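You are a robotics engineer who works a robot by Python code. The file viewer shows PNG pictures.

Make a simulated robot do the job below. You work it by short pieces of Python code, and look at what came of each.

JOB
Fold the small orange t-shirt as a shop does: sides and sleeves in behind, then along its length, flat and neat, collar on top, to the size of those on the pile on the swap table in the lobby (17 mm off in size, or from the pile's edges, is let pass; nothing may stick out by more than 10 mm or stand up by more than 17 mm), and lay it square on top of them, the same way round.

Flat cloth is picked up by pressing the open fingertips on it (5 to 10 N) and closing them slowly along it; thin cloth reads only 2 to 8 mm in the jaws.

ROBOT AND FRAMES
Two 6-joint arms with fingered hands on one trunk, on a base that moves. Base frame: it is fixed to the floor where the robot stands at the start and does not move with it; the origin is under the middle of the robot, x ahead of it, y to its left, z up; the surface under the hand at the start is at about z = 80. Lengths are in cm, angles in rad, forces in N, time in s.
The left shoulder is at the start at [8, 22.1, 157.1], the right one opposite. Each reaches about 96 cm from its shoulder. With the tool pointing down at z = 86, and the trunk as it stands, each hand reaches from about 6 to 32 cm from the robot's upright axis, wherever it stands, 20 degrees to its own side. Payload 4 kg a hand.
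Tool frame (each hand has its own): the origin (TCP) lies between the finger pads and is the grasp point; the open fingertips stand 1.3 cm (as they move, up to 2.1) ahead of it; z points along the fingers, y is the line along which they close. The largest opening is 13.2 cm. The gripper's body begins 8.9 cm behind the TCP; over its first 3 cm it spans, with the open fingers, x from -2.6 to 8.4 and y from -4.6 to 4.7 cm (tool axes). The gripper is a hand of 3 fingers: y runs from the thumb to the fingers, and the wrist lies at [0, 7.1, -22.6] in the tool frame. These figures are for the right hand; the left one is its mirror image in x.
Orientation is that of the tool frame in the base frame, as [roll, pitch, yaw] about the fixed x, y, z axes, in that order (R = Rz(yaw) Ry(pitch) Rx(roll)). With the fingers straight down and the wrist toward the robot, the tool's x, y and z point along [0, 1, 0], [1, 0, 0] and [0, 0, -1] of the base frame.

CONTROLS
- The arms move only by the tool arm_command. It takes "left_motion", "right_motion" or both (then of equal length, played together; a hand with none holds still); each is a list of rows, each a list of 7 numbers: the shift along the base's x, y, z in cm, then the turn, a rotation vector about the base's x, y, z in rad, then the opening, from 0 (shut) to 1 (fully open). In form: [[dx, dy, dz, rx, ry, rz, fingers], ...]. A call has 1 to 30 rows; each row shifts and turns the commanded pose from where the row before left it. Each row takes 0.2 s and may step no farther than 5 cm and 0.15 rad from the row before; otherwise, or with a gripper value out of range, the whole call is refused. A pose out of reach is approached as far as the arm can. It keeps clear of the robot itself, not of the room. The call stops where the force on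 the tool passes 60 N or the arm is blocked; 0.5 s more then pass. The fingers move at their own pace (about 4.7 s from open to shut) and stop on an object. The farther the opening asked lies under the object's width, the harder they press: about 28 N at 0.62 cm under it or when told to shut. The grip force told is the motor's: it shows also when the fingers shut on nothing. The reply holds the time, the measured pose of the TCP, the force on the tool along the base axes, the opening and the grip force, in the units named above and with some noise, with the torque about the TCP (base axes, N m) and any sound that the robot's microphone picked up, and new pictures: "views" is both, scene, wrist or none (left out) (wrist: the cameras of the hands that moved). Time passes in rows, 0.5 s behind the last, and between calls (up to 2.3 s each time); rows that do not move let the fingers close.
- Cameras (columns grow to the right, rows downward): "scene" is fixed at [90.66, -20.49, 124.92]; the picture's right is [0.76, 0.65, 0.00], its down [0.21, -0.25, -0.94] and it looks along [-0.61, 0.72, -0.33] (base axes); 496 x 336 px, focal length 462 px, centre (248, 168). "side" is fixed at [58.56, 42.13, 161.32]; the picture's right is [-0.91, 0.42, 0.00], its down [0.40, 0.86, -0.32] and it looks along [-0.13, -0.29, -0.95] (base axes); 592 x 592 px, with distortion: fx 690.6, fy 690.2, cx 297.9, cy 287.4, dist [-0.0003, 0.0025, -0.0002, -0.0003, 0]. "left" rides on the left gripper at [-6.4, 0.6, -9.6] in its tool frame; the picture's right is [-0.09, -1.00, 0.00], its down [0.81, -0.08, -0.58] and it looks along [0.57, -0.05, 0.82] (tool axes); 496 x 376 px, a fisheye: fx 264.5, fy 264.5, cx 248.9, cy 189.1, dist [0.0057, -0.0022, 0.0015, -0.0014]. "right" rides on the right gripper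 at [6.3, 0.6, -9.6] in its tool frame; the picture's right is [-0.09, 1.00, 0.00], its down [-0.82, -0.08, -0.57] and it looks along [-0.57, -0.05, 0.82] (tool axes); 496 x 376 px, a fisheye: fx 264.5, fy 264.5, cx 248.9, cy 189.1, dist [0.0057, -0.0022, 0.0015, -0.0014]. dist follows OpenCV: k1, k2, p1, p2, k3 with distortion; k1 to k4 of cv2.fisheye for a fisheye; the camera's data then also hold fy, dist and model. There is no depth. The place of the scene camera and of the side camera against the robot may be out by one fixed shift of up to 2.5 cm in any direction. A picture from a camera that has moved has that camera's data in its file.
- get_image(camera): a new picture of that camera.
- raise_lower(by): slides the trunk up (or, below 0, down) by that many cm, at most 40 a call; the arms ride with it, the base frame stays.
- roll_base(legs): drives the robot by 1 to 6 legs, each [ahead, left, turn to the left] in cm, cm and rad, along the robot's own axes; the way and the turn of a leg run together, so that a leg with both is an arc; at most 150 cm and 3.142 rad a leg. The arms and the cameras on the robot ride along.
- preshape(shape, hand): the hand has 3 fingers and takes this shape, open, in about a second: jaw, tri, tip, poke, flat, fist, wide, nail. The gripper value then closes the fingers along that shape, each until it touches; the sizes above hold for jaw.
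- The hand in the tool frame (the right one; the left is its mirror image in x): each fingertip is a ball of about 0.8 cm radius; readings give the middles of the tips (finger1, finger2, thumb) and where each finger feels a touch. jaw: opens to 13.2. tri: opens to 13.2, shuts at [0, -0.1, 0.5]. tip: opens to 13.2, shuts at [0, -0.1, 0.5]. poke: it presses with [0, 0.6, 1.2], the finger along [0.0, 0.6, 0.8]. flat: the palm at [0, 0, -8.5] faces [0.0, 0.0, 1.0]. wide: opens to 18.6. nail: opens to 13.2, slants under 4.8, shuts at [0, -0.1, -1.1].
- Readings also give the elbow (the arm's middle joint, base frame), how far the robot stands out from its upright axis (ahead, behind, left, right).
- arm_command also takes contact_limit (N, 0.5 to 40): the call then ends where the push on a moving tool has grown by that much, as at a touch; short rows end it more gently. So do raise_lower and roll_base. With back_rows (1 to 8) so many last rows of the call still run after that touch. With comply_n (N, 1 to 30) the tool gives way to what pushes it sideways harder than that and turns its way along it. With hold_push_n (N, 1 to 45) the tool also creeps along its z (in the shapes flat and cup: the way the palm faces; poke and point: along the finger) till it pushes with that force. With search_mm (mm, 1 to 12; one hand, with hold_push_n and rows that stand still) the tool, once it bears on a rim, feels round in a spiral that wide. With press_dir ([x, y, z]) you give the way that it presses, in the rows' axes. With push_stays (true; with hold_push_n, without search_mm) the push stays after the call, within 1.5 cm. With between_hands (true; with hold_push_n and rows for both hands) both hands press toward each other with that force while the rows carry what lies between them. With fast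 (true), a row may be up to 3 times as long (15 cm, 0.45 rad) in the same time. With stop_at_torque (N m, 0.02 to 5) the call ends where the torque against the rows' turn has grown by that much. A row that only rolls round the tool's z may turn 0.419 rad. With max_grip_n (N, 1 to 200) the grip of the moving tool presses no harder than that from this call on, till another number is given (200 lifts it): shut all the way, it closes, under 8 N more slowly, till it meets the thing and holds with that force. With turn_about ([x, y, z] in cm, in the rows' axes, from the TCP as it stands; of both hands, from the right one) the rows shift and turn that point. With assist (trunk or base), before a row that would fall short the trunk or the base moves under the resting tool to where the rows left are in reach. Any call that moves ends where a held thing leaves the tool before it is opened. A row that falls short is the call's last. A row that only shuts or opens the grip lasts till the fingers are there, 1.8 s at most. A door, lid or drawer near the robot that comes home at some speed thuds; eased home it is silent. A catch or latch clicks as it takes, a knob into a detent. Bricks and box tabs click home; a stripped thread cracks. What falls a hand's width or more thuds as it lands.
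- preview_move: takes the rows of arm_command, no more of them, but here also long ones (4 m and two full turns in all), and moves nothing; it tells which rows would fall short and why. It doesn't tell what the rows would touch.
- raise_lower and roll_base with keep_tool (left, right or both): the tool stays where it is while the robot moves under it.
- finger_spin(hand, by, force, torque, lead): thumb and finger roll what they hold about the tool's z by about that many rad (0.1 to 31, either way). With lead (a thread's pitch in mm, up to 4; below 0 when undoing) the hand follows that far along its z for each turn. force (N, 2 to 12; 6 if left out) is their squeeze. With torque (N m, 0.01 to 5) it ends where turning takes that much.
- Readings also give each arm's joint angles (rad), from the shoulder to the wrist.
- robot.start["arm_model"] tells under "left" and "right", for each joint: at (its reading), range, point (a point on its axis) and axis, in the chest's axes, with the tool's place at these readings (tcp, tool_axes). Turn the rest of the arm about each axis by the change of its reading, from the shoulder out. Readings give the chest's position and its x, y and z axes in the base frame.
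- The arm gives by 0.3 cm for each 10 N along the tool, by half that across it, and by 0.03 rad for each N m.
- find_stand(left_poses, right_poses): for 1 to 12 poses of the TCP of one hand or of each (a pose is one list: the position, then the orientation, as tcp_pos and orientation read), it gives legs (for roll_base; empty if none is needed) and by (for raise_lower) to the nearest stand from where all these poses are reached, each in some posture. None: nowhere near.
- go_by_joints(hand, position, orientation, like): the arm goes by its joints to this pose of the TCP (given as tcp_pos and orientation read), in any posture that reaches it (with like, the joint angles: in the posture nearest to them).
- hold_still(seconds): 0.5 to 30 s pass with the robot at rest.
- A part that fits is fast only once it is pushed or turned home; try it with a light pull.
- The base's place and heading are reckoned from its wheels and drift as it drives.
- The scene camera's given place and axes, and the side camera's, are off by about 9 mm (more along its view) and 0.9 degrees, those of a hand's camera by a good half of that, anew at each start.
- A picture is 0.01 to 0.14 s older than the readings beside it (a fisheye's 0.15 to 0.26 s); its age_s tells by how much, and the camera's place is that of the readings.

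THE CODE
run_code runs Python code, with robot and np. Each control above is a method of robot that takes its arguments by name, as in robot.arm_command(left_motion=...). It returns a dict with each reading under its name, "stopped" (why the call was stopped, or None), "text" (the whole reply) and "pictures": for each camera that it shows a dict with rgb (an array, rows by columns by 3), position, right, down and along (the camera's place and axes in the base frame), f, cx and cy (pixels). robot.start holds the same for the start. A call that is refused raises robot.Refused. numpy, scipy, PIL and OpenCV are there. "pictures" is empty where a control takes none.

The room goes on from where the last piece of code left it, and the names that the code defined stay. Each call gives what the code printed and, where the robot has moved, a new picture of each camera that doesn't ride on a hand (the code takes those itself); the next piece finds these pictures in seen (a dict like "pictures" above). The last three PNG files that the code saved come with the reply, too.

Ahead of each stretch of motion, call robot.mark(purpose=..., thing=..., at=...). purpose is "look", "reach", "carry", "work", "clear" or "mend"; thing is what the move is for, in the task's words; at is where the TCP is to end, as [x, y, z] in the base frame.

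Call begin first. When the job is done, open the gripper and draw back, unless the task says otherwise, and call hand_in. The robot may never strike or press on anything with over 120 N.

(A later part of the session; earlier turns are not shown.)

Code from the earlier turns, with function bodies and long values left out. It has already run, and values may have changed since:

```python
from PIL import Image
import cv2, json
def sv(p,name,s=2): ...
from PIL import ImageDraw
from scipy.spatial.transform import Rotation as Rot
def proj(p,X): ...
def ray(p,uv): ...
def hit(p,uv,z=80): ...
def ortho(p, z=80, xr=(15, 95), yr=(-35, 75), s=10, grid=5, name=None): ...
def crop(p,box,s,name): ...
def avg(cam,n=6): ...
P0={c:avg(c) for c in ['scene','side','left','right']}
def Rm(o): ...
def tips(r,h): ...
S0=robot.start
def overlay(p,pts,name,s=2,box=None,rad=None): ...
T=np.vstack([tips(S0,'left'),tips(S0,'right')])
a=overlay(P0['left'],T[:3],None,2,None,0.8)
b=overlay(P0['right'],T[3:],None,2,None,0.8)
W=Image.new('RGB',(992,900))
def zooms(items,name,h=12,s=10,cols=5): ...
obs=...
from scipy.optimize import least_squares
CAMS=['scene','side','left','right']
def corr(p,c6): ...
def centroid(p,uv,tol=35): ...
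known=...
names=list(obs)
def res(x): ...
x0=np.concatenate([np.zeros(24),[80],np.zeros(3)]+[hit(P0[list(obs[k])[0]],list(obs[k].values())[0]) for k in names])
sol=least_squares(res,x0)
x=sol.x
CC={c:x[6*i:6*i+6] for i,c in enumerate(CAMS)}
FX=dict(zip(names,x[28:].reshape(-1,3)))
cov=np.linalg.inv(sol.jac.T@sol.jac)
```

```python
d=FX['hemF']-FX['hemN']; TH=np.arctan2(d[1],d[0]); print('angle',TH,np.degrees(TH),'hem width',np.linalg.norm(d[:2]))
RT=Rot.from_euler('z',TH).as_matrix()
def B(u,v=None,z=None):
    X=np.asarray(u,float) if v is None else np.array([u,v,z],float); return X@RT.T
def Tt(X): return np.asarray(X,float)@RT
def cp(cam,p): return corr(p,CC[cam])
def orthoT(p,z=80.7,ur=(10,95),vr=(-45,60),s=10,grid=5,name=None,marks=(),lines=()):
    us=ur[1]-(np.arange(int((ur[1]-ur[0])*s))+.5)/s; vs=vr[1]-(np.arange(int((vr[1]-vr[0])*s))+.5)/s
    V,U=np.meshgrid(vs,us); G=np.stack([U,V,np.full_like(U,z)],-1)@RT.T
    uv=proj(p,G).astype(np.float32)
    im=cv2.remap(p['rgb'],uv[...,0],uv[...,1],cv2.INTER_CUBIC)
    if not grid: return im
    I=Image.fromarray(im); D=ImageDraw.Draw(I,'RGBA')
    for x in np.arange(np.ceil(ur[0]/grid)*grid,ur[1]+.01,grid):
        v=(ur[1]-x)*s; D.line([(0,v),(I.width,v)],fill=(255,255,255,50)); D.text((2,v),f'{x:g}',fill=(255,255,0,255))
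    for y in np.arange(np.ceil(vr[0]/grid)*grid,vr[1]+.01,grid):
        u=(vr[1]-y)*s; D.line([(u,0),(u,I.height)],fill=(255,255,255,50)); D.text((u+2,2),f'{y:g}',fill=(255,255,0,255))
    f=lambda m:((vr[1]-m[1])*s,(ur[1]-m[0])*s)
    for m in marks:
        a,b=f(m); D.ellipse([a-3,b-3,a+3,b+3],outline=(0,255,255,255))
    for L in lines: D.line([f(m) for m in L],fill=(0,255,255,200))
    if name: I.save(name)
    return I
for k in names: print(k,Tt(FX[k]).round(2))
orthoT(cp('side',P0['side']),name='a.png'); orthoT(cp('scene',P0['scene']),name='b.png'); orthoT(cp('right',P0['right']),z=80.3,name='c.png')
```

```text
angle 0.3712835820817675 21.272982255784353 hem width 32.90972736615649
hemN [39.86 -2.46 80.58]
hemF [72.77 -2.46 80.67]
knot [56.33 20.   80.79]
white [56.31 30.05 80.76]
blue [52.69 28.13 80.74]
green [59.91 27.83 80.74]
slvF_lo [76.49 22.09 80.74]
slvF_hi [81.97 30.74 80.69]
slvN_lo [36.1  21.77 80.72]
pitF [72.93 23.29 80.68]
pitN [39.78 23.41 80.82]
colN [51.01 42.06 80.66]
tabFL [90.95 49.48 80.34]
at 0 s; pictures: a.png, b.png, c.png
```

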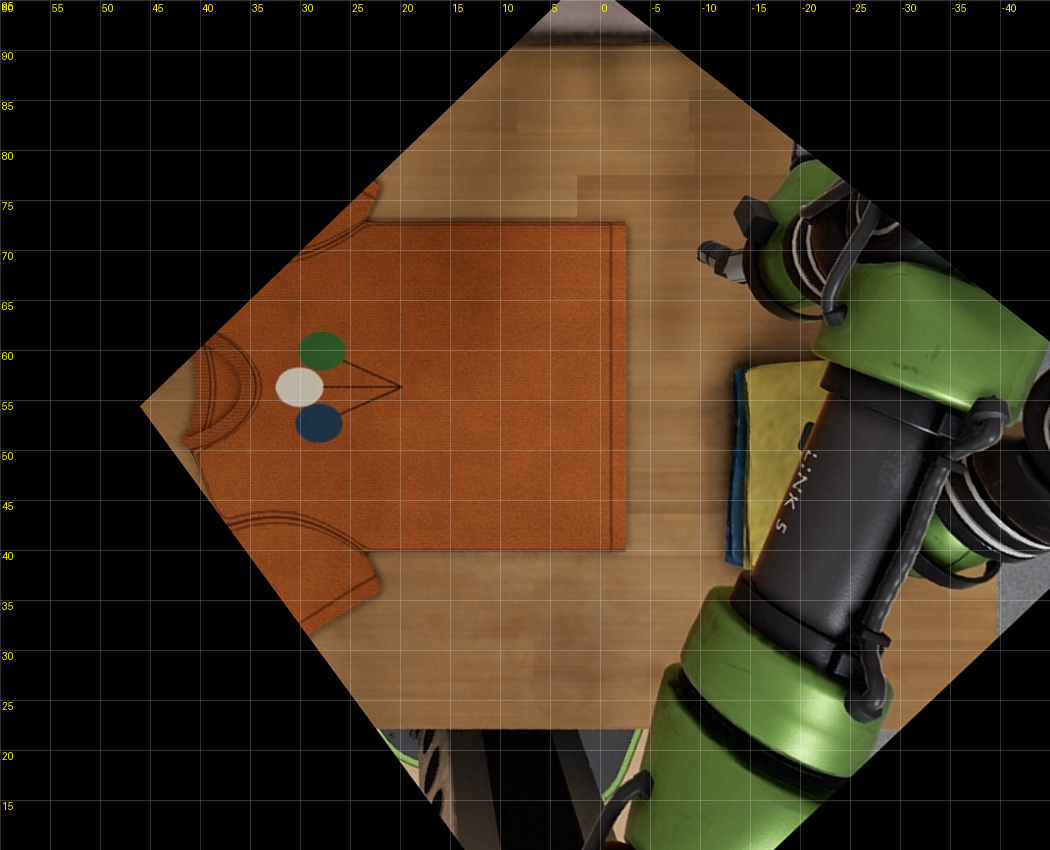

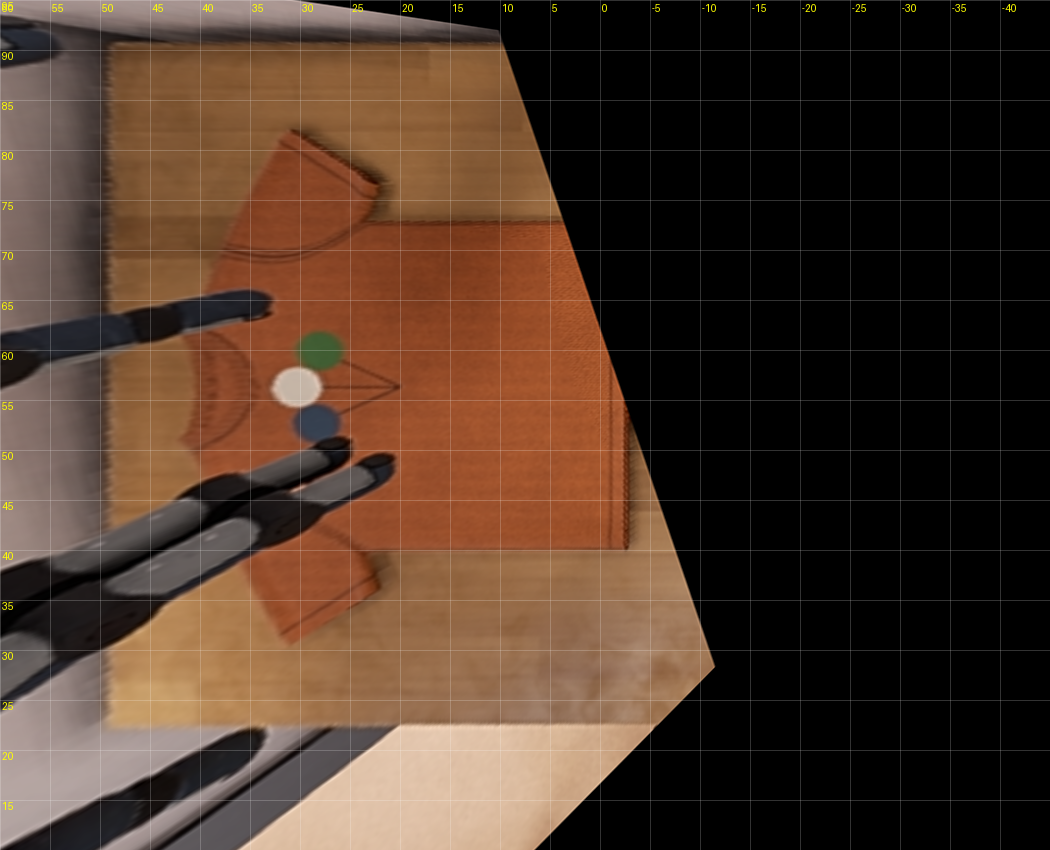

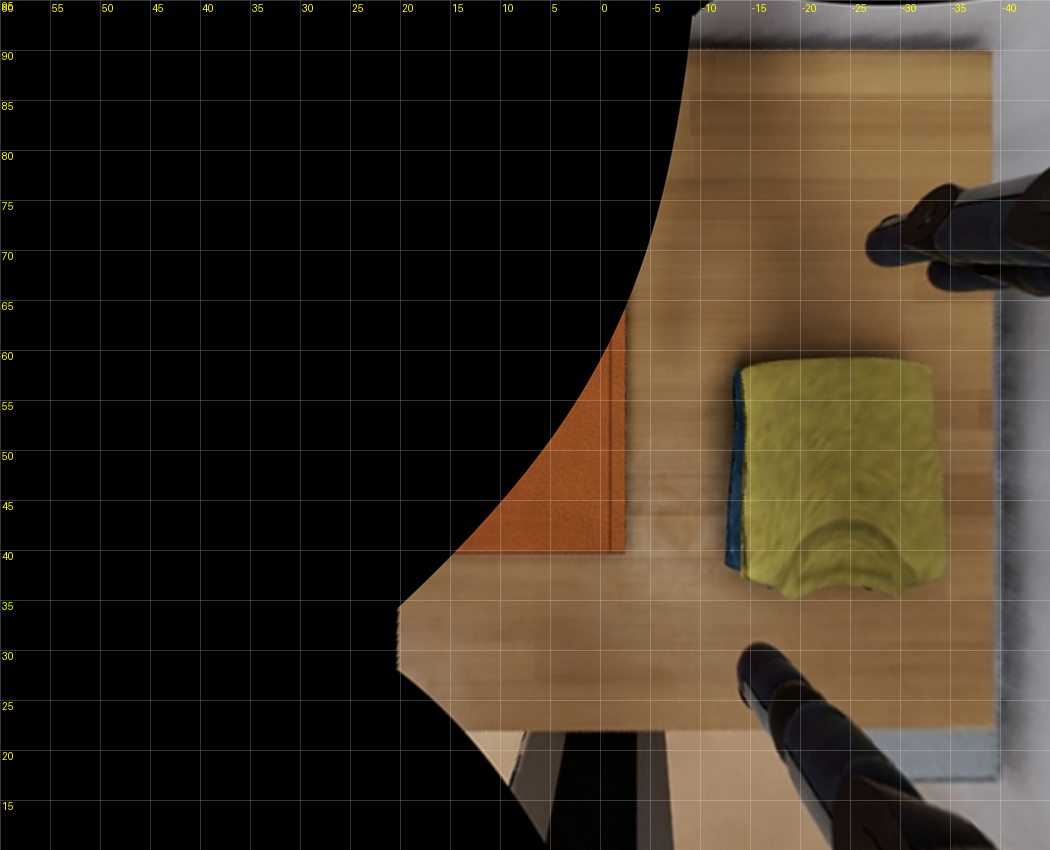

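```python
def tri(views):
    A=np.zeros((3,3)); b=np.zeros(3)
    for p,uv in views:
        d=ray(p,uv); M=np.eye(3)-np.outer(d,d); A+=M; b+=M@p['position']
    X=np.linalg.solve(A,b); return X,[np.round(proj(p,X)-uv,1) for p,uv in views]
ps,pr,pl,pc=[cp(c,P0[c]) for c in ['side','right','left','scene']]
for nm,a,b in [('yel far-left',(172.5,240.9),(276.5,103.9)),('yel near-left',(278.3,137.3),(151.5,170.5)),('blue near bottom',(291.3,152.5),(148.7,155.5)),('blue far bottom',(178,247.5),(274,99.7))]:
    X,e=tri([(ps,a),(pr,b)]); print(nm,Tt(X).round(2),e)
for c,p in zip('side right left scene'.split(),[ps,pr,pl,pc]): print(c,Tt(p['position']).round(1))
# wall corner
def line2(p,uv): d=Tt(ray(p,uv))[:2]; return Tt(p['position'])[:2],d/np.linalg.norm(d)
for a in [(466.5,215),(478,130)]:
  for b in [(285,348),(272,372)]:
    (o1,d1),(o2,d2)=line2(pc,a),line2(pl,b); t=np.linalg.solve(np.stack([d1,-d2],1),o2-o1); print('corner',o1+t[0]*d1)
AM=S0['arm_model']
def rotm(a,t):
    a=np.asarray(a,float); a=a/np.linalg.norm(a); K=np.array([[0,-a[2],a[1]],[a[2],0,-a[0]],[-a[1],a[0],0]]); return np.eye(3)+np.sin(t)*K+(1-np.cos(t))*K@K
def fk(h,q):
    m=AM[h]; R=np.eye(3); t=np.zeros(3); pts=[]; axs=[]
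    for i in range(7):
        P_=np.array(m['point'][i]); pts.append(R@P_+t); axs.append(R@np.array(m['axis'][i]))
        if i==2: continue
        Ri=rotm(m['axis'][i],q[i]-m['at'][i]); t=R@(P_-Ri@P_)+t; R=R@Ri
    return R@np.array(m['tcp'])+t, R@np.array(m['tool_axes']).T, np.array(pts), np.array(axs)
for h in ['left','right']:
    p_,R_,pts,_=fk(h,S0[h+'_joint angles']); print(p_@np.array(S0['chest axes'])+S0['chest position'],S0[h+'_tcp_pos'])
orthoT(pr,z=83.3,ur=(30,65),vr=(-40,-5),s=25,grid=1,name='a.png')
```

```text
yel far-left [ 58.2  -13.    84.22] [array([1.1, 0. ]), array([1.1, 0.4])]
yel near-left [ 39.87 -13.66  84.22] [array([0.4, 1.1]), array([0.1, 1.1])]
blue near bottom [ 38.99 -12.41  81.08] [array([0.1, 0.3]), array([0. , 0.4])]
blue far bottom [ 57.97 -13.16  81.47] [array([ 0.1, -0. ]), array([0.2, 0.1])]
side [ 70.   19.8 159.2]
right [ 59.2  -3.9 112.9]
left [ 70.  -10.  112.9]
scene [ 76.3 -49.8 122.7]
corner [93.0278351  54.89426746]
corner [92.99076909 54.66269926]
corner [91.89393482 51.70556002]
corner [91.86107224 51.49206034]
[ 72.56462773  22.0817331  104.38034133] [72.84, 22.2, 103.98]
[ 55.38832     10.23857476 102.99124738] [55.79, 10.35, 102.82]
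at 0 s; pictures: a.png
```

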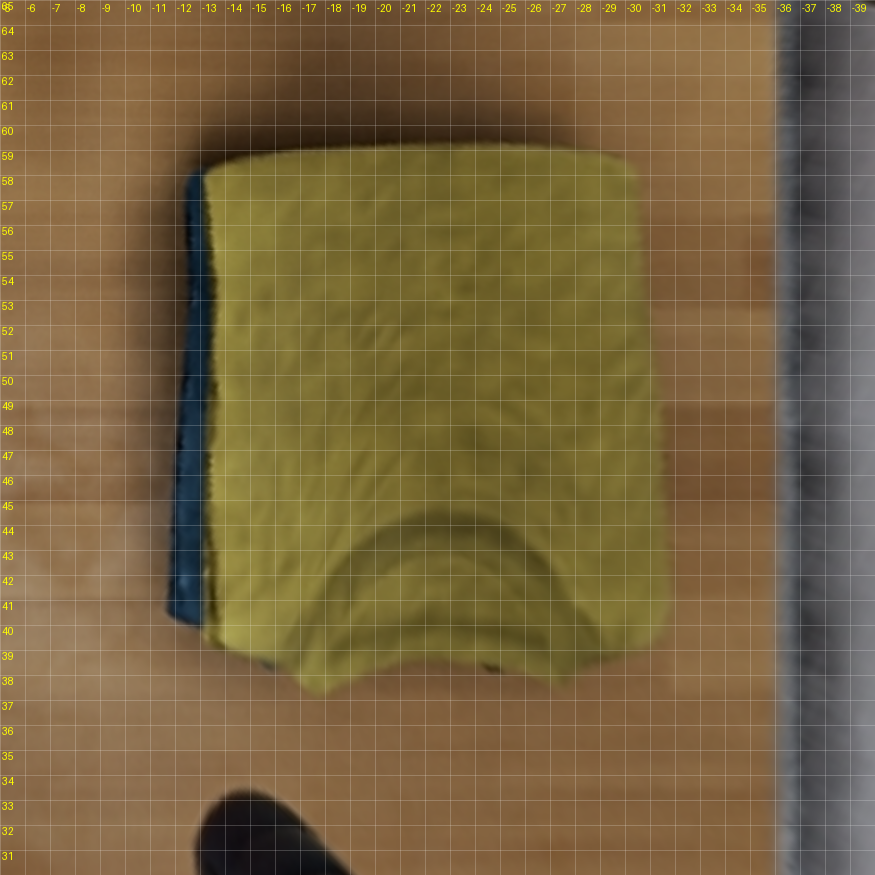

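```python
JI=[0,1,3,4,5,6]
def ik_all(h,p,R):
    # analytic, chest frame
    m=AM[h]; q0=np.array(m['at']); Pn=np.array(m['point']); Ax=np.array(m['axis']); R0=np.array(m['tool_axes']).T
    w_t=R0.T@(Pn[5]-np.array(m['tcp'])); W=p+R@w_t
    S,E,W0=Pn[1],Pn[3],Pn[5]; sg=np.sign(Ax[0][2])
    az0=np.arctan2(*(W0-S)[1::-1]); az=np.arctan2(*(W-S)[1::-1])
    l1=np.linalg.norm(E-S); l2=np.linalg.norm(W0-E); d=np.linalg.norm(W-S)
    if d>l1+l2-0.05: return [],d-(l1+l2)
    el=lambda v:np.arctan2(v[2],np.hypot(v[0],v[1]))
    a1=el(W-S)-np.arccos(np.clip((l1*l1+d*d-l2*l2)/(2*l1*d),-1,1)); a2=el(W-S)+np.arccos(np.clip((l2*l2+d*d-l1*l1)/(2*l2*d),-1,1))
    q=q0.copy(); q[0]+=sg*(az-az0); q[1]+=a1-el(E-S); q[3]+=(a2-a1)-(el(W0-E)-el(E-S))
    # wrist
    qq=q.copy(); qq[4]=0; qq[5]=0; qq[6]=0
    _,Rz,_,A=fk(h,qq); a,b,c=A[4],A[5],A[6]; M=R@Rz.T; c2=M@c
    sols=[]
    t0=np.arctan2(np.cross(a,c)@b,a@c); ang=np.arccos(np.clip(a@c2,-1,1))
    for s in(-1,1):
        q6=s*ang-t0; c1=rotm(b,q6)@c
        u1=c1-a*(a@c1); u2=c2-a*(a@c2); q5=np.arctan2(np.cross(u1,u2)@a,u1@u2)
        N=(rotm(a,q5)@rotm(b,q6)).T@M; q7=Rot.from_matrix(N).as_rotvec()@c
        r=q.copy(); r[4:]=[q5,(q6+np.pi)%(2*np.pi)-np.pi,q7]; sols.append(r)
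    return sols,d-(l1+l2)
def margin(h,q):
    rg=np.array(AM[h]['range']); return min(min(q[i]-rg[i,0],rg[i,1]-q[i]) for i in JI)
def toolR(yaw,ty=0,tx=0):
    # tool y heading 'yaw' (table frame), pointing down; then lean
    y=np.array([np.cos(yaw),np.sin(yaw),0]); z=np.array([0,0,-1.]); return np.stack([np.cross(y,z),y,z],1)
def lean(R,dirn,ang):
    # fingers lean to point toward horizontal heading dirn
    ax=np.array([np.sin(dirn),-np.cos(dirn),0]); return rotm(ax,ang)@R
def arm(h,p,R,st):
    ur,vr,hd,cz=st; Rc=rotm([0,0,1],hd); o=np.array([ur,vr,cz])+Rc@[0.34,0,0]
    sols,ex=ik_all(h,Rc.T@(np.array(p)-o),Rc.T@R)
    if not sols: return None,ex,None
    q=min(sols,key=lambda q:(q[5]>0)); 
    _,_,pts,_=fk(h,q); pts=pts@Rc.T+o; p=np.array(p,float); sx=1 if h=='right' else -1
    caps=[(pts[1],pts[3],6.5),(pts[3],pts[5],5.2),(pts[5],p+R@[0,0,-13.5],5.3),(p+R@[0,0,-10],p+R@[0,0,-1],2.8),(p+R@[sx*6.5,0.6,-9],p+R@[sx*6.5,0.6,-13],2.2)]
    return q,ex,caps
def segd(a,b,c,d):
    t=np.linspace(0,1,15)[:,None]; A=a+t*(b-a); C=c+t*(d-c); return np.linalg.norm(A[:,None]-C[None],axis=2).min()
def check(L,Rr,st,pr=True,lab=''):
    ql,el,cl=arm('left',*L,st); qr,er,cr=arm('right',*Rr,st)
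    if ql is None or qr is None:
        if pr: print(lab,'OUT',round(el,1),round(er,1))
        return None
    cc=min(segd(a,b,c,d)-r1-r2 for a,b,r1 in cl for c,d,r2 in cr)
    wall=min(min(51.3-max(a[1],b[1])-r,91.5-max(a[0],b[0])-r) for a,b,r in cl+cr)
    tab=min(min(a[2],b[2])-r-80.3 for a,b,r in cl[:3]+cr[:3])
    o=(margin('left',ql),margin('right',qr),el,er,cc,wall,tab)
    if pr: print(lab,'marg %.2f %.2f ext %.1f %.1f arms %.1f wall %.1f tab %.1f'%o,ql[JI].round(2),qr[JI].round(2))
    return o
st0=(0.25,0.07,-TH+0.005,157.04)
check((Tt(S0['left_tcp_pos']),RT.T@Rm(S0['left_orientation'])),(Tt(S0['right_tcp_pos']),RT.T@Rm(S0['right_orientation'])),st0)
D=np.radians
for cz in [112,120,128,136]:
  for yl,yr in [(0,0),(180,180),(90,-90),(30,-30),(150,-150)]:
    check(((65.3,36.5,81.7),toolR(D(yl))),((65.3,-0.5,81.7),toolR(D(yr))),(0,10,0,cz),lab=f'F {cz} {yl} {yr}')
for cz in [120,128,136,144]:
  for yl,yr in [(0,0),(180,180)]:
    check(((47.3,36.5,81.7),toolR(D(yl))),((47.3,-0.5,81.7),toolR(D(yr))),(0,10,0,cz),lab=f'N {cz} {yl} {yr}')
```

```text
marg 0.21 0.01 ext -4.7 -1.0 arms 1.6 wall 13.2 tab 30.2 [-0.    0.66  0.94  0.   -1.8  -0.  ] [-0.53  0.85  0.54  0.37 -1.99  0.58]
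F 112 0 0 marg -0.71 -0.66 ext -6.9 -6.0 arms 19.6 wall 9.5 tab 5.9 [ 0.07  0.93  1.09 -0.11 -2.72 -0.15] [-0.18  0.96  1.03  0.26 -2.67  0.37]
F 112 180 180 marg -0.08 0.03 ext -20.9 -19.7 arms 26.4 wall 6.1 tab -4.0 [ 0.09  0.58  1.77  0.06 -1.66  3.08] [-0.23  0.6   1.73 -0.15 -1.65 -2.98]
F 112 90 -90 marg -0.14 0.01 ext -12.9 -13.9 arms 26.4 wall 2.5 tab 0.0 [ 0.2   0.76  1.43  0.85 -2.15  1.87] [-0.08  0.73  1.47  0.78 -2.    2.07]
F 112 30 -30 marg -0.63 -0.50 ext -7.5 -7.5 arms 21.9 wall 6.0 tab 5.3 [ 0.13  0.91  1.13  0.54 -2.64  0.8 ] [-0.13  0.91  1.13  0.71 -2.5   1.14]
F 112 150 -150 marg 0.27 0.12 ext -19.5 -19.5 arms 26.4 wall 6.0 tab -3.3 [ 0.16  0.61  1.72  0.42 -1.74  2.66] [-0.16  0.61  1.72  0.23 -1.66  2.88]
F 120 0 0 marg -0.54 -0.50 ext -5.4 -4.6 arms 19.6 wall 9.5 tab 9.6 [ 0.07  0.85  0.99 -0.08 -2.55 -0.12] [-0.18  0.89  0.93  0.19 -2.5   0.3 ]
F 120 180 180 marg -0.07 0.05 ext -19.0 -18.0 arms 26.3 wall 6.1 tab 1.4 [ 0.09  0.46  1.7   0.06 -1.47  3.07] [-0.23  0.49  1.66 -0.15 -1.46 -2.95]
F 120 90 -90 marg -0.02 0.13 ext -11.3 -12.3 arms 26.4 wall 2.4 tab 5.4 [ 0.2   0.66  1.35  0.78 -2.03  1.73] [-0.08  0.64  1.4   0.74 -1.87  1.94]
F 120 30 -30 marg -0.48 -0.36 ext -6.0 -6.0 arms 21.9 wall 6.0 tab 9.6 [ 0.13  0.83  1.04  0.42 -2.49  0.65] [-0.13  0.83  1.04  0.59 -2.37  0.98]
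F 120 150 -150 marg 0.42 0.17 ext -17.7 -17.7 arms 26.4 wall 6.0 tab 2.1 [ 0.16  0.49  1.65  0.42 -1.57  2.59] [-0.16  0.49  1.65  0.23 -1.48  2.84]
F 128 0 0 marg -0.33 -0.28 ext -3.1 -2.3 arms 19.6 wall 9.5 tab 9.6 [ 0.07  0.83  0.8  -0.06 -2.33 -0.1 ] [-0.18  0.88  0.72  0.15 -2.28  0.24]
F 128 180 180 marg -0.05 0.08 ext -16.1 -15.1 arms 26.3 wall 6.1 tab 7.9 [ 0.09  0.38  1.58  0.06 -1.27  3.05] [-0.23  0.41  1.53 -0.15 -1.27 -2.92]
F 128 90 -90 marg 0.12 0.28 ext -8.8 -9.7 arms 26.4 wall 2.4 tab 9.6 [ 0.2   0.61  1.21  0.73 -1.89  1.58] [-0.08  0.58  1.26  0.7  -1.73  1.81]
F 128 30 -30 marg -0.28 -0.18 ext -3.7 -3.7 arms 21.9 wall 6.0 tab 9.6 [ 0.13  0.81  0.85  0.34 -2.29  0.54] [-0.13  0.81  0.85  0.5  -2.19  0.84]
F 128 150 -150 marg 0.50 0.21 ext -14.9 -14.9 arms 26.4 wall 6.0 tab 8.6 [ 0.16  0.42  1.52  0.42 -1.38  2.5 ] [-0.16  0.42  1.52  0.24 -1.29  2.79]
F 136 0 0 OUT 0.0 0.8
F 136 180 180 marg -0.04 0.12 ext -12.3 -11.3 arms 26.3 wall 6.1 tab 9.6 [ 0.09  0.34  1.4   0.07 -1.05  3.04] [-0.23  0.38  1.35 -0.17 -1.05 -2.88]
F 136 90 -90 marg 0.29 0.45 ext -5.4 -6.2 arms 26.4 wall 2.4 tab 9.6 [ 0.2   0.6   0.99  0.69 -1.71  1.43] [-0.08  0.56  1.05  0.69 -1.55  1.66]
F 136 30 -30 marg 0.02 0.10 ext -0.5 -0.5 arms 21.9 wall 6.0 tab 9.6 [ 0.13  0.89  0.45  0.28 -1.99  0.43] [-0.13  0.89  0.45  0.43 -1.9   0.68]
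F 136 150 -150 marg 0.59 0.27 ext -11.1 -11.1 arms 26.4 wall 6.0 tab 9.6 [ 0.16  0.38  1.34  0.45 -1.18  2.41] [-0.16  0.38  1.34  0.26 -1.08  2.73]
N 120 0 0 marg -0.90 -0.84 ext -22.7 -21.5 arms 19.6 wall 9.5 tab -0.2 [ 0.1   0.37  1.85 -0.27 -2.91 -0.34] [-0.25  0.4   1.8   0.57 -2.84  0.74]
N 120 180 180 marg -0.04 0.11 ext -35.7 -34.2 arms 26.3 wall 6.1 tab -4.0 [ 0.14  0.05  2.3   0.09 -1.66  3.04] [-0.35  0.09  2.25 -0.22 -1.67 -2.89]
N 128 0 0 marg -0.69 -0.65 ext -19.6 -18.5 arms 19.6 wall 9.5 tab 6.4 [ 0.1   0.28  1.72 -0.15 -2.7  -0.21] [-0.25  0.31  1.68  0.34 -2.66  0.5 ]
N 128 180 180 marg -0.02 0.16 ext -31.6 -30.2 arms 26.2 wall 6.1 tab 3.6 [ 0.14 -0.07  2.16  0.09 -1.4   3.02] [-0.35 -0.03  2.12 -0.22 -1.43 -2.84]
N 136 0 0 marg -0.48 -0.44 ext -15.5 -14.5 arms 19.6 wall 9.5 tab 9.6 [ 0.1   0.24  1.55 -0.1  -2.48 -0.16] [-0.25  0.27  1.5   0.25 -2.45  0.38]
N 136 180 180 marg 0.01 0.22 ext -26.4 -25.2 arms 26.1 wall 6.1 tab 9.6 [ 0.14 -0.13  1.98  0.1  -1.16  3.  ] [-0.35 -0.09  1.94 -0.24 -1.2  -2.78]
N 144 0 0 marg -0.24 -0.21 ext -10.7 -9.7 arms 19.6 wall 9.5 tab 9.6 [ 0.1   0.24  1.31 -0.08 -2.25 -0.13] [-0.25  0.27  1.26  0.2  -2.22  0.31]
N 144 180 180 marg 0.03 0.29 ext -20.6 -19.5 arms 26.1 wall 6.1 tab 9.6 [ 0.14 -0.15  1.76  0.11 -0.93  2.97] [-0.35 -0.1   1.72 -0.27 -0.97 -2.72]
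at 0 s; pictures: none, as the robot has not moved
```

```python
def HP(u,v,z,yaw,ld=0,la=0): return (np.array([u,v,z],float),lean(toolR(D(yaw)),D(ld),D(la)))
for st in [(0,0,0,130),(0,0,0,138)]:
    print(st)
    check(HP(65.3,36.5,81.7,180),HP(65.3,-0.5,81.7,180),st,lab='1 pinch')
    check(HP(74,31,119,180),HP(74,-6,119,180),st,lab='1 top')
    for la in [0,25,45]: check(HP(40,31,83,180,0,la),HP(40,-6,83,180,0,la),st,lab=f'1 end {la}')
    check(HP(72,25,81.7,90),HP(63,-6,81.7,-90),st,lab='2 pinch')
    check(HP(72,25,81.7,180),HP(63,-6,81.7,180),st,lab='2 pinch b')
    check(HP(42,25,83,90,0,45),HP(51,-6,83,-90,0,45),st,lab='2 end')
    for yl,yr in [(90,-90),(180,180),(135,-135),(135,45),(-135,135),(90,90)]:
        check(HP(41,31.5,81.7,yl),HP(55,31.5,81.7,yr),st,lab=f'3 pinch {yl} {yr}')
        check(HP(41,-7,83,yl,90,20),HP(55,-7,83,yr,90,40),st,lab=f'3 end')
    check(HP(41,12,82,90),HP(55,12,82,-90),st,lab='4 pinch')
    check(HP(58,-15,87,0),HP(58,-29,87,-180),st,lab='4 end')
    check(HP(58,-15,87,180),HP(58,-29,87,-180),st,lab='4 end')
    check(HP(58,-15,87,90),HP(58,-29,87,-90),st,lab='4 end')
```

```text
(0, 0, 0, 130)
1 pinch marg 0.15 0.28 ext -13.6 -11.4 arms 25.1 wall 6.1 tab 9.6 [ 0.28  0.42  1.46  0.19 -1.21  2.86] [-0.41  0.49  1.35 -0.28 -1.2  -2.72]
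1 top marg -0.04 0.04 ext -11.2 -9.7 arms 26.2 wall 11.6 tab 30.5 [ 0.15  1.12  1.34  0.1  -1.77  3.05] [-0.27  1.15  1.26 -0.17 -1.74 -2.96]
1 end 0 marg 0.17 0.34 ext -35.8 -33.5 arms 24.6 wall 11.6 tab 5.6 [ 0.35 -0.24  2.3   0.22 -1.4   2.83] [-0.57 -0.15  2.22 -0.36 -1.47 -2.64]
1 end 25 marg 0.22 0.30 ext -37.1 -34.7 arms 21.9 wall 11.6 tab 7.1 [ 0.51 -0.53  2.34  0.63 -0.85  2.46] [-0.78 -0.39  2.26 -0.82 -1.06 -2.26]
1 end 45 marg 0.35 0.42 ext -33.2 -31.0 arms 18.5 wall 11.6 tab 6.9 [ 0.68 -0.65  2.22  1.44 -0.68  1.67] [-0.96 -0.5   2.14 -1.41 -0.98 -1.72]
2 pinch marg 0.34 0.35 ext -2.2 -10.5 arms 21.7 wall 10.8 tab 9.6 [ 0.16  0.85  0.7   0.69 -1.66  1.44] [-0.16  0.52  1.31  0.69 -1.66  1.86]
2 pinch b marg -0.08 0.18 ext -9.3 -15.1 arms 20.0 wall 14.2 tab 9.6 [ 0.05  0.55  1.24  0.04 -1.1   3.08] [-0.33  0.37  1.53 -0.22 -1.24 -2.82]
2 end marg 0.30 0.46 ext -34.6 -29.8 arms 21.7 wall 14.0 tab 5.9 [ 0.51 -0.46  2.26  0.97 -1.54  0.87] [-0.32 -0.24  2.1   0.54 -1.01  1.52]
3 pinch 90 -90 marg -0.20 0.49 ext -26.9 -0.9 arms 0.0 wall 7.5 tab 5.9 [ 0.46  0.02  2.    0.8  -2.21  1.54] [-0.78  0.95  0.53  0.57 -1.02  2.16]
3 end marg 0.22 0.32 ext -21.6 -13.6 arms 1.6 wall 22.9 tab 7.7 [-0.74  0.23  1.8   0.27 -1.79  2.4 ] [ 0.1   0.25  1.46  1.41 -1.69  1.69]
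3 pinch 180 180 marg 0.18 0.35 ext -34.1 -0.3 arms -0.2 wall 11.1 tab 5.8 [ 0.35 -0.23  2.25  0.23 -1.36  2.82] [-0.93  1.02  0.38 -0.64 -1.04 -1.98]
3 end marg 0.30 0.11 ext -20.2 -22.1 arms -1.8 wall 22.9 tab 6.1 [-0.95  0.22  1.75 -0.75 -1.7  -2.52] [-0.02  0.07  1.82  0.56 -1.13 -2.9 ]
3 pinch 135 -135 marg 0.27 -0.05 ext -31.2 -2.7 arms 2.0 wall 9.5 tab 5.6 [ 0.48 -0.12  2.15  0.67 -1.74  2.1 ] [-0.86  0.83  0.76 -0.06 -0.89 -3.05]
3 end marg -0.06 0.58 ext -23.1 -18.5 arms 2.5 wall 22.9 tab 6.4 [-0.85  0.18  1.86 -0.23 -1.59  3.06] [ 0.07  0.11  1.68  1.16 -1.25  2.42]
3 pinch 135 45 OUT -31.2 10.6
3 end marg -0.06 -0.31 ext -23.1 -13.4 arms -2.1 wall 22.9 tab 7.0 [-0.85  0.18  1.86 -0.23 -1.59  3.06] [-0.09  0.41  1.45  0.25 -2.31 -0.74]
3 pinch -135 135 OUT -33.6 4.7
3 end marg -0.05 0.52 ext -15.0 -22.0 arms -8.5 wall 22.9 tab 6.8 [-0.97  0.34  1.52 -1.04 -2.05 -1.91] [-0.11  0.15  1.82  0.09 -1.49 -2.06]
3 pinch 90 90 OUT -26.9 9.1
3 end marg 0.22 0.04 ext -21.6 -18.2 arms -3.0 wall 22.9 tab 7.7 [-0.74  0.23  1.8   0.27 -1.79  2.4 ] [-0.13  0.29  1.67 -0.   -1.96 -1.44]
4 pinch marg 0.13 0.53 ext -30.1 -12.0 arms 0.0 wall 22.9 tab 5.6 [-0.09 -0.07  2.11  0.74 -1.87  1.95] [-0.52  0.47  1.38  0.59 -1.48  2.16]
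4 end marg -0.12 -0.01 ext -0.9 -23.9 arms 0.0 wall 21.1 tab 7.7 [-0.57  1.02  0.53  0.43 -2.13  0.69] [ 0.16  0.24  1.89  0.1  -1.44  3.01]
4 end marg 0.53 -0.01 ext -11.7 -23.9 arms 3.4 wall 22.9 tab 7.7 [-0.71  0.57  1.37 -0.44 -1.39 -2.48] [ 0.16  0.24  1.89  0.1  -1.44  3.01]
4 end marg 0.49 -0.08 ext -10.2 -16.1 arms 3.4 wall 22.9 tab 11.1 [-0.54  0.62  1.29  0.59 -1.51  2.19] [ 0.27  0.45  1.58  0.79 -2.08  1.69]
(0, 0, 0, 138)
1 pinch marg 0.20 0.36 ext -9.7 -7.6 arms 25.0 wall 6.1 tab 9.6 [ 0.28  0.4   1.26  0.21 -0.99  2.81] [-0.41  0.47  1.14 -0.31 -0.98 -2.65]
1 top marg -0.03 0.06 ext -12.2 -10.7 arms 26.2 wall 11.6 tab 33.2 [ 0.15  0.97  1.39  0.1  -1.67  3.03] [-0.27  1.    1.31 -0.17 -1.64 -2.95]
1 end 0 marg 0.23 0.45 ext -30.0 -28.0 arms 24.3 wall 11.6 tab 10.9 [ 0.35 -0.3   2.11  0.24 -1.15  2.77] [-0.57 -0.21  2.04 -0.38 -1.24 -2.55]
1 end 25 marg 0.45 0.52 ext -30.1 -28.1 arms 21.9 wall 11.6 tab 9.6 [ 0.51 -0.53  2.11  0.79 -0.67  2.24] [-0.78 -0.41  2.04 -0.94 -0.91 -2.04]
1 end 45 marg 0.55 0.68 ext -25.7 -23.8 arms 19.3 wall 11.6 tab 6.9 [ 0.68 -0.61  1.96  1.7  -0.68  1.33] [-0.96 -0.47  1.89 -1.57 -0.96 -1.45]
2 pinch OUT 1.2 -6.7
2 pinch b marg -0.07 0.24 ext -5.6 -11.1 arms 20.0 wall 14.2 tab 9.6 [ 0.05  0.55  1.01  0.05 -0.87  3.07] [-0.33  0.35  1.34 -0.24 -1.03 -2.76]
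2 end marg 0.53 0.69 ext -27.8 -23.6 arms 21.7 wall 14.0 tab 6.9 [ 0.51 -0.47  2.03  0.99 -1.41  0.68] [-0.32 -0.25  1.88  0.64 -0.82  1.35]
3 pinch 90 -90 OUT -21.9 2.4
3 end marg 0.43 0.36 ext -17.4 -8.5 arms 1.6 wall 22.9 tab 7.7 [-0.74  0.18  1.63  0.26 -1.58  2.34] [ 0.1   0.27  1.2   1.39 -1.65  1.45]
3 pinch 180 180 OUT -28.3 3.0
3 end marg 0.47 -0.04 ext -15.8 -17.0 arms -2.6 wall 22.9 tab 7.7 [-0.95  0.18  1.56 -0.74 -1.54 -2.37] [-0.02  0.05  1.62  0.64 -0.94 -3.05]
3 pinch 135 -135 OUT -25.7 0.7
3 end marg -0.11 0.81 ext -18.7 -13.2 arms 2.7 wall 22.9 tab 7.7 [-0.85  0.12  1.69 -0.24 -1.37  3.11] [ 0.07  0.11  1.44  1.25 -1.16  2.19]
3 pinch 135 45 OUT -25.7 13.4
3 end marg -0.11 -0.09 ext -18.7 -9.3 arms -1.2 wall 22.9 tab 7.7 [-0.85  0.12  1.69 -0.24 -1.37  3.11] [-0.09  0.39  1.24  0.21 -2.09 -0.8 ]
3 pinch -135 135 OUT -27.8 7.7
3 end marg 0.08 0.75 ext -10.7 -17.4 arms -9.8 wall 22.9 tab 7.7 [-0.97  0.32  1.32 -0.95 -1.93 -1.7 ] [-0.11  0.11  1.63  0.1  -1.26 -2.08]
3 pinch 90 90 OUT -21.9 12.0
3 end marg 0.43 0.27 ext -17.4 -14.1 arms -1.9 wall 22.9 tab 7.7 [-0.74  0.18  1.63  0.26 -1.58  2.34] [-0.13  0.26  1.48 -0.   -1.74 -1.44]
4 pinch marg 0.31 0.71 ext -24.8 -8.2 arms 0.0 wall 22.7 tab 9.9 [-0.09 -0.13  1.93  0.7  -1.69  1.79] [-0.52  0.46  1.17  0.62 -1.3   2.03]
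4 end OUT 1.8 -20.0
4 end marg 0.62 0.02 ext -8.6 -20.0 arms 3.3 wall 22.9 tab 14.9 [-0.71  0.53  1.2  -0.46 -1.2  -2.38] [ 0.16  0.17  1.74  0.1  -1.22  2.99]
4 end marg 0.67 0.08 ext -7.1 -12.7 arms 3.4 wall 22.9 tab 14.9 [-0.54  0.59  1.11  0.61 -1.34  2.07] [ 0.27  0.39  1.42  0.72 -1.93  1.53]
at 0 s; pictures: none, as the robot has not moved
```

```python
import time
def score(o):
    if o is None: return -30
    return min(o[0]*30,o[1]*30,-o[2]*1.5,-o[3]*1.5,o[4],o[5],o[6])
def poses(rho,C):
    c=np.array([np.cos(D(90+rho)),np.sin(D(90+rho))]); n=np.array([np.cos(D(rho)),np.sin(D(rho))])
    def Q(s,t,z,yaw,ld=0,la=0):
        p=np.array(C)+s*c+t*n; return HP(p[0],p[1],z,yaw+rho,ld+rho,la)
    return Q
def evalall(rho,C,st3,pr=False,cz=(134,130,128,130)):
    Q=poses(rho,C); out=[]
    S=lambda i:tuple(st3)+(cz[i],)
    seq=[('1p',0,HP(65.3,36.5,81.7,175),HP(65.3,-0.5,81.7,180)),
     ('1t',0,Q(16.7,26,119,175),Q(-20.3,26,119,180)),
     ('1e',0,Q(16.7,-9,83,175,0,35),Q(-20.3,-9,83,180,0,35)),
     ('2p',1,Q(10,23,81.7,90),Q(-20.3,15,81.7,-90)),
     ('2e',1,Q(10,-6,83,90,0,40),Q(-20.3,2,83,-90,0,40)),
     ('3p',2,Q(18,-7,81.7,115),Q(18,7,81.7,-90)),
     ('3m',2,Q(0,-7,99,115,90,15),Q(0,7,99,-90,90,20)),
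     ('3e',2,Q(-19,-7,83,115,90,25),Q(-19,7,83,-90,90,40)),
     ('4p',3,Q(-1,-7,82,115),Q(-1,7,82,-90)),
     ('4e',3,HP(58,-15,87,90),HP(58,-29,87,-110))]
    for lab,i,L,R_ in seq: out.append(score(check(L,R_,S(i),pr,lab)))
    return np.array(out)
t=time.time()
for rho,C in [(0,(48,14)),(-15,(47,15)),(-25,(46,17)),(-35,(46,18))]:
    rs=[]
    for ur in [0,4]:
      for vr in [-12,-6,0,6]:
        for hd in [-21,0,15]:
            o=evalall(rho,C,(ur,vr,D(hd))); rs.append((o.min(),ur,vr,hd,o.round(1)))
    rs.sort(key=lambda r:-r[0])
    print(rho,C)
    for r in rs[:3]: print('  ',r)
print(time.time()-t)
```

```text
0 (48, 14)
   (np.float64(-6.18563179856459), 4, 6, 15, array([ 3.7, -2.1,  8.5,  3. ,  6.6,  1.5, -6.2, -0.8,  1.5, -2.6]))
   (np.float64(-7.180805548263249), 0, 6, 0, array([ 4.5, -1.4,  8.5,  5.6,  6. ,  1.5, -7.2,  0.9,  1.5,  1.9]))
   (np.float64(-7.735298372853978), 4, 0, 15, array([ 6.1, -0.2,  8.5,  2.4,  7.1,  1.3, -7.7,  1.7,  1.5, -0.8]))
-15 (47, 15)
   (np.float64(-9.616351301526489), 0, 6, 0, array([ 4.5,  2.1,  7.1,  2. ,  6.5, -1.7, -9.6,  3.3,  1.5,  1.9]))
   (np.float64(-10.620268823374271), 4, 6, 0, array([  4.7,  -0.6,   7.2,   6.3,   6.4,  -2.7, -10.6,   3.3,   1.5,
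         0.2]))
   (np.float64(-11.319621499388418), 0, 0, 0, array([  6.1,   2.4,   7.1,   1.9,   3.4,  -4. , -11.3,   3.3,   1.5,
         3.3]))
-25 (46, 17)
   (np.float64(-11.963902462928315), 0, 6, 0, array([  4.5,  -2.3,   1.7,   1.2,   1.5,  -4.8, -12. ,   3.3,   1.5,
         1.9]))
   (np.float64(-12.855664680757396), 4, 6, 0, array([  4.7,  -4.9,   0.1,   4.2,   0.2,  -6. , -12.9,   3.3,   1.5,
         0.2]))
   (np.float64(-13.768385261170316), 0, 0, 0, array([  6.1,  -2.2,  -0.5,   1.5,  -2.5,  -6.7, -13.8,   3.3,  -0. ,
         3.3]))
-35 (46, 18)
   (np.float64(-14.787250470755966), 4, 6, 0, array([  4.7,  -8.5,  -5.8,   3. ,  -4.4,  -8.1, -14.8,   3.3,  -0.9,
         0.2]))
   (np.float64(-15.838690608865921), 0, 0, 0, array([  6.1,  -6.1,  -5.1,   0.6,  -6.3,  -8.3, -15.8,   3.3,  -4.4,
         3.3]))
   (np.float64(-16.79522999356102), 4, 0, 0, array([  6.1,  -8.3,  -7.4,   0.8,  -8. , -10. , -16.8,   2.5,  -4.8,
         1.9]))
1.7573392391204834
at 0 s; pictures: none, as the robot has not moved
```

```python
def step3(rho,C,st,yl,yr,fl,fr,tl,tr,pr=False,swap=False,s0=18,sgn=1):
    c=np.array([np.cos(D(90+rho)),np.sin(D(90+rho))]); n=np.array([np.cos(D(rho)),np.sin(D(rho))]); out=[]
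    for a in [0,45,90,135,180]:
        s=sgn*(s0*np.cos(D(a))-0.5); z=82+0.92*s0*np.sin(D(a)); H=[]
        for t,y,f,tt in [(-7,yl,fl,tl),(7,yr,fr,tr)]:
            if swap: t=-t
            p=np.array(C)+s*c+t*n; R=toolR(D(y+rho)); R=rotm(R[:,1],D(f))@R
            H.append((np.array([p[0],p[1],z]),lean(R,D(90*sgn+rho),D(tt*a/180))))
        out.append(score(check(H[0],H[1],st,pr,str(a))))
    return np.array(out)
rng=np.random.default_rng(0)
for rho,C in [(0,(47,14)),(-15,(46,15)),(-25,(46,17))]:
  for swap in [False,True]:
    if swap and rho: continue
    best=[]
    for i in range(900):
        st=(rng.uniform(-2,5),rng.uniform(-15,18),D(rng.uniform(-25,25)),rng.uniform(122,142))
        a=(rng.choice([90,135,175,225,270]),rng.choice([90,135,175,225,270]),0,0,rng.uniform(20,45),rng.uniform(20,45))
        o=step3(rho,C,st,*a,swap=swap); best.append((round(o.min(),1),np.round([st[0],st[1],np.degrees(st[2]),st[3]],0),np.round(a),o.round(1)))
    best.sort(key=lambda r:-r[0]); print(rho,swap)
    for b in best[:5]: print('  ',*b)
```

```text
0 False
   -0.3 [  0.  -4.  16. 131.] [135. 270.   0.   0.  28.  39.] [ 3.4  2.1 -0.3  3.5  2.4]
   -0.4 [  3.  13.  -5. 139.] [ 90. 270.   0.   0.  23.  37.] [ 0.   0.1  0.3  0.1 -0.4]
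   -1.1 [  1. -13.  23. 125.] [175. 270.   0.   0.  33.  28.] [ 1.8  3.2  0.1 -1.1  0.5]
   -1.7 [  3.  -4.   2. 128.] [175. 270.   0.   0.  31.  40.] [ 3.3 -1.3 -1.7 -0.   2.1]
   -1.8 [  1.  18. -16. 141.] [ 90. 270.   0.   0.  32.  40.] [ 0.   0.1  0.2 -1.2 -1.8]
0 True
   -2.7 [  2.  15.  -7. 136.] [ 90. 270.   0.   0.  26.  22.] [-1.5 -2.7 -0.1  0.   0. ]
   -2.9 [ -1.  13. -17. 141.] [135. 270.   0.   0.  37.  41.] [-2.1 -2.9 -1.6 -0.2 -1.2]
   -3.1 [ -1.  -2.  18. 140.] [ 90. 270.   0.   0.  20.  29.] [-1.2 -3.1 -1.3  0.3  0.4]
   -3.4 [  3.  10.   1. 137.] [135. 270.   0.   0.  24.  38.] [-2.7 -3.4 -1.   0.5 -3. ]
   -3.5 [  2.  17. -15. 134.] [ 90. 225.   0.   0.  43.  25.] [-3.1 -3.5 -3.4  0.5  1.2]
-15 False
   2.7 [  3.   3.  18. 135.] [135. 270.   0.   0.  21.  24.] [3.4 3.4 2.8 3.4 2.7]
   0.9 [  4.   1.   5. 136.] [135. 225.   0.   0.  34.  43.] [2.  2.1 1.5 1.1 0.9]
   -0.8 [ -1.  -6.  23. 130.] [175. 225.   0.   0.  29.  27.] [ 2.   2.   1.9 -0.8  0.2]
   -1.0 [ -1.   5.  22. 131.] [175. 225.   0.   0.  20.  30.] [ 2.   2.1 -0.9 -1.  -0.2]
   -1.6 [ -1.  -7.  19. 133.] [135. 225.   0.   0.  35.  38.] [ 2.   0.6 -0.8 -1.6  2.2]
-25 False
   1.5 [ -1.  12.  18. 139.] [135. 270.   0.   0.  22.  23.] [3.4 3.4 3.4 3.3 1.5]
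   0.5 [  1.  14.  -4. 138.] [135. 270.   0.   0.  33.  30.] [3.4 3.4 3.4 3.3 0.5]
   0.4 [  1.   3.   7. 135.] [135. 225.   0.   0.  31.  24.] [2.  0.4 0.4 1.  1.2]
   0.1 [  5.  -4.  24. 138.] [175. 175.   0.   0.  21.  35.] [0.5 0.5 0.6 0.1 1. ]
   -0.1 [ -1.   1.  12. 130.] [175. 270.   0.   0.  33.  24.] [ 3.4  3.4  2.9  0.7 -0.1]
at 0 s; pictures: none, as the robot has not moved
```

```python
rho=-12; C=(47,15.5); Q=poses(rho,C)
for st3 in [(0.25,0.07,D(8)),(3,3,D(8)),(3,3,D(15))]:
    print(st3)
    S=lambda z:tuple(st3)+(z,)
    check(HP(65.4,36.5,81.7,178),HP(65.4,-0.5,81.7,180),S(135),lab='1p')
    check(Q(16.7,26,119,178),Q(-20.3,26,119,180),S(135),lab='1t')
    check(Q(16.7,-9,83,178,0,35),Q(-20.3,-9,83,180,0,35),S(135),lab='1e')
    check(Q(10,23,81.7,100),Q(-20.3,15,81.7,180),S(130),lab='2p')
    check(Q(10,23,81.7,170),Q(-20.3,15,81.7,90),S(135),lab='2p')
    check(HP(58,-15,87,180),HP(58,-29,87,180),S(133),lab='4e')
    check(HP(58,-15,87,90),HP(58,-29,87,-110),S(133),lab='4e')
    best=[]
    for i in range(400):
        st=S(rng.uniform(126,140)); a=(rng.choice([90,135,175]),rng.choice([175,225,270]),rng.uniform(-20,20),rng.uniform(-20,20),rng.uniform(25,45),rng.uniform(25,45))
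        o=step3(rho,C,st,*a); best.append((round(o.min(),1),round(st[3]),np.round(a),o.round(1)))
    best.sort(key=lambda r:-r[0])
    for b in best[:4]: print('  ',*b)
for uv in [(20,118),(0,126),(30,200),(25,350)]:
    d=Tt(ray(pl,uv)); o=Tt(pl['position']); print('sign',(o+d*(91.5-o[0])/d[0]).round(1))
```

```text
(0.25, 0.07, np.float64(0.13962634015954636))
1p marg 0.20 0.31 ext -8.9 -12.1 arms 25.5 wall 6.1 tab 9.6 [ 0.11  0.48  1.22  0.21 -1.03  2.81] [-0.27  0.37  1.39 -0.29 -1.12 -2.7 ]
1t marg 0.11 0.06 ext -7.4 -19.9 arms 25.6 wall 10.3 tab 27.2 [-0.06  1.13  1.13  0.21 -1.59  2.89] [-0.11  0.87  1.74 -0.31 -1.95 -2.9 ]
1e marg 0.54 0.42 ext -27.6 -28.2 arms 12.4 wall 7.4 tab 8.5 [ 0.54 -0.39  2.02  1.2  -0.96  1.83] [-1.23 -0.42  2.05 -1.31 -1.59 -1.63]
2p marg 0.34 0.38 ext -0.2 -22.7 arms 20.7 wall 11.2 tab 6.7 [-0.07  1.02  0.37  0.7  -1.5   1.38] [-0.22  0.15  1.84 -0.36 -1.39 -2.62]
2p marg 0.35 -0.09 ext -4.6 -11.7 arms 13.2 wall 14.6 tab 9.6 [-0.14  0.65  0.93  0.31 -0.94  2.66] [-0.26  0.38  1.37 -0.65 -2.1  -1.2 ]
4e marg 0.57 0.04 ext -8.0 -25.1 arms 3.2 wall 21.9 tab 9.6 [-0.83  0.64  1.17 -0.44 -1.26 -2.43] [ 0.34  0.13  1.94  0.13 -1.39  2.96]
4e marg 0.61 0.12 ext -6.4 -19.6 arms 3.4 wall 21.9 tab 11.4 [-0.67  0.7   1.06  0.6  -1.4   2.1 ] [ 0.46  0.29  1.73  0.74 -1.89  1.89]
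   2.4 138 [135. 270. -14.  10.  27.  40.] [2.4 2.7 2.9 3.1 2.7]
   1.2 136 [135. 270. -20.   1.  28.  29.] [2.3 5.1 2.5 3.  1.2]
   1.2 132 [135. 270. -17.  -0.  31.  33.] [4.2 4.6 1.2 3.4 1.3]
   1.1 138 [135. 270.  -2.   3.  33.  25.] [1.1 2.9 2.7 2.6 1.1]
(3, 3, np.float64(0.13962634015954636))
1p marg 0.14 0.26 ext -11.8 -15.2 arms 25.9 wall 6.1 tab 9.6 [ 0.07  0.38  1.37  0.18 -1.08  2.87] [-0.23  0.27  1.54 -0.26 -1.16 -2.74]
1t marg 0.06 -0.01 ext -10.3 -23.2 arms 26.0 wall 10.3 tab 25.6 [-0.1   1.06  1.3   0.18 -1.68  2.94] [-0.06  0.82  1.86 -0.29 -2.02 -2.95]
1e marg 0.47 0.32 ext -29.6 -29.8 arms 13.4 wall 7.4 tab 8.5 [ 0.51 -0.5   2.09  1.22 -0.92  1.79] [-1.34 -0.51  2.1  -1.31 -1.69 -1.56]
2p marg 0.38 0.34 ext -2.9 -25.7 arms 20.7 wall 11.2 tab 6.0 [-0.11  0.81  0.78  0.7  -1.63  1.54] [-0.17  0.06  1.96 -0.33 -1.4  -2.67]
2p marg 0.26 -0.11 ext -6.9 -14.8 arms 13.5 wall 14.6 tab 9.6 [-0.19  0.55  1.1   0.26 -1.    2.74] [-0.23  0.28  1.52 -0.68 -2.11 -1.26]
4e marg 0.63 0.12 ext -8.2 -26.8 arms 3.0 wall 19.0 tab 9.2 [-0.9   0.63  1.17 -0.47 -1.29 -2.37] [ 0.43  0.09  2.    0.18 -1.41  2.89]
4e marg 0.63 0.06 ext -7.1 -21.0 arms 3.4 wall 19.0 tab 10.9 [-0.73  0.67  1.11  0.58 -1.38  2.17] [ 0.54  0.25  1.78  0.76 -1.95  1.84]
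   0.5 134 [135. 175.  -0. -10.  29.  41.] [0.5 0.7 1.  1.4 1.2]
   0.5 137 [135. 270.   3. -11.  35.  41.] [2.4 4.1 3.3 5.2 0.5]
   0.5 133 [135. 225.  -9. -10.  25.  33.] [4.9 3.5 0.5 0.7 2.2]
   0.4 135 [135. 270.   1. -10.  39.  37.] [4.3 3.7 2.1 3.9 0.4]
(3, 3, np.float64(0.2617993877991494))
1p marg 0.12 0.24 ext -9.5 -17.6 arms 26.0 wall 6.1 tab 9.6 [-0.07  0.46  1.25  0.17 -1.03  2.88] [-0.1   0.19  1.64 -0.25 -1.18 -2.76]
1t marg 0.07 -0.07 ext -7.5 -25.9 arms 26.0 wall 10.3 tab 24.5 [-0.23  1.13  1.14  0.18 -1.59  2.93] [ 0.08  0.79  1.96 -0.28 -2.08 -2.98]
1e marg 0.51 0.20 ext -28.6 -30.5 arms 16.4 wall 7.4 tab 8.5 [ 0.3  -0.44  2.06  1.17 -0.84  1.86] [-1.34 -0.55  2.12 -1.3  -1.81 -1.51]
2p marg 0.36 0.32 ext -0.3 -28.0 arms 20.7 wall 11.2 tab 5.7 [-0.24  1.01  0.4   0.7  -1.48  1.43] [-0.03 -0.01  2.04 -0.32 -1.41 -2.69]
2p marg 0.28 -0.12 ext -4.4 -17.2 arms 13.5 wall 14.6 tab 9.6 [-0.31  0.66  0.92  0.27 -0.92  2.72] [-0.1   0.21  1.62 -0.69 -2.13 -1.29]
4e marg 0.63 0.16 ext -6.0 -28.4 arms 2.8 wall 18.6 tab 8.9 [-0.99  0.71  1.03 -0.47 -1.23 -2.37] [ 0.61  0.04  2.05  0.22 -1.43  2.84]
4e marg 0.68 0.01 ext -4.7 -22.5 arms 3.4 wall 18.6 tab 10.4 [-0.83  0.76  0.94  0.59 -1.33  2.11] [ 0.72  0.21  1.84  0.77 -2.    1.82]
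   1.5 138 [135. 270.   2.   7.  25.  38.] [1.5 1.5 1.6 1.8 2. ]
   1.3 136 [135. 270.   6. -13.  32.  27.] [4.7 2.5 1.4 3.9 1.3]
   1.1 139 [135. 270.  -6.   3.  28.  35.] [3.4 3.6 3.7 3.5 1.1]
   0.6 139 [135. 175.   5. -19.  28.  27.] [0.9 0.9 0.8 0.8 0.6]
sign [ 91.5 -12.7 108.2]
sign [ 91.5 -12.7 109.9]
sign [ 91.5  -6.8 109.9]
sign [ 91.5   2.6 117.7]
at 0 s; pictures: none, as the robot has not moved
```

```python
robot.mark(purpose='reach',thing='orange t-shirt, far fold line at shoulder and hem',at=list(B(65.4,36.5,82)))
r=robot.roll_base(legs=[[0,0,0.506]]); print(r['text'])
LAST=r
P1={c:avg(c,4) for c in ['side','left','right']}; R1=r
sv(P1['left'],'a.png'); sv(P1['right'],'b.png'); orthoT(cp('side',P1['side']),name='c.png')
```

```text
time: 2.0
left_tcp_pos: [53.22, 54.45, 104.02]
left_orientation: [2.644, 0.002, 2.073]
left_ft_force: [-0.7, 0.1, 0.0]
left_wrist_torque: [-0.02, -0.12, -0.03]
left_finger_gap: 13.19
left_grip_force: 0.0
left_shape: jaw
left_fingertips: [[-1.19, 7.38, 0.5], [1.21, 7.47, 0.54], [0.01, -7.55, 0.39]]
left_joint angles: [0.0, 0.641, 0.0, 0.988, 0.002, -1.826, 0.0]
left_elbow: [18.7, 35.5, 129.3]
right_tcp_pos: [44.02, 35.85, 102.83]
right_orientation: [-3.138, 0.002, 2.073]
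right_ft_force: [-0.1, 0.2, -0.3]
right_wrist_torque: [-0.04, -0.01, 0.0]
right_finger_gap: 13.19
right_grip_force: 0.0
right_shape: jaw
right_fingertips: [[1.23, 7.36, 0.47], [-1.13, 7.39, 0.49], [-0.01, -7.49, 0.45]]
right_joint angles: [-0.536, 0.826, 0.0, 0.599, 0.372, -2.021, 0.595]
right_elbow: [33.0, 10.4, 134.4]
trunk travel left (down, up): [-82.3, 1.7]
robot x, y, heading: [-0.24, -0.21, 0.506]
stands out: [81.0, 29.0, 29.0, 32.0]
chest position: [0.52, 0.29, 157.04]
chest axes: [[0.8762, 0.4819, -0.0037], [-0.4819, 0.8762, -0.0001], [0.0032, 0.0019, 1.0]]
at 2 s; pictures: scene, side, a.png, b.png, c.png
```

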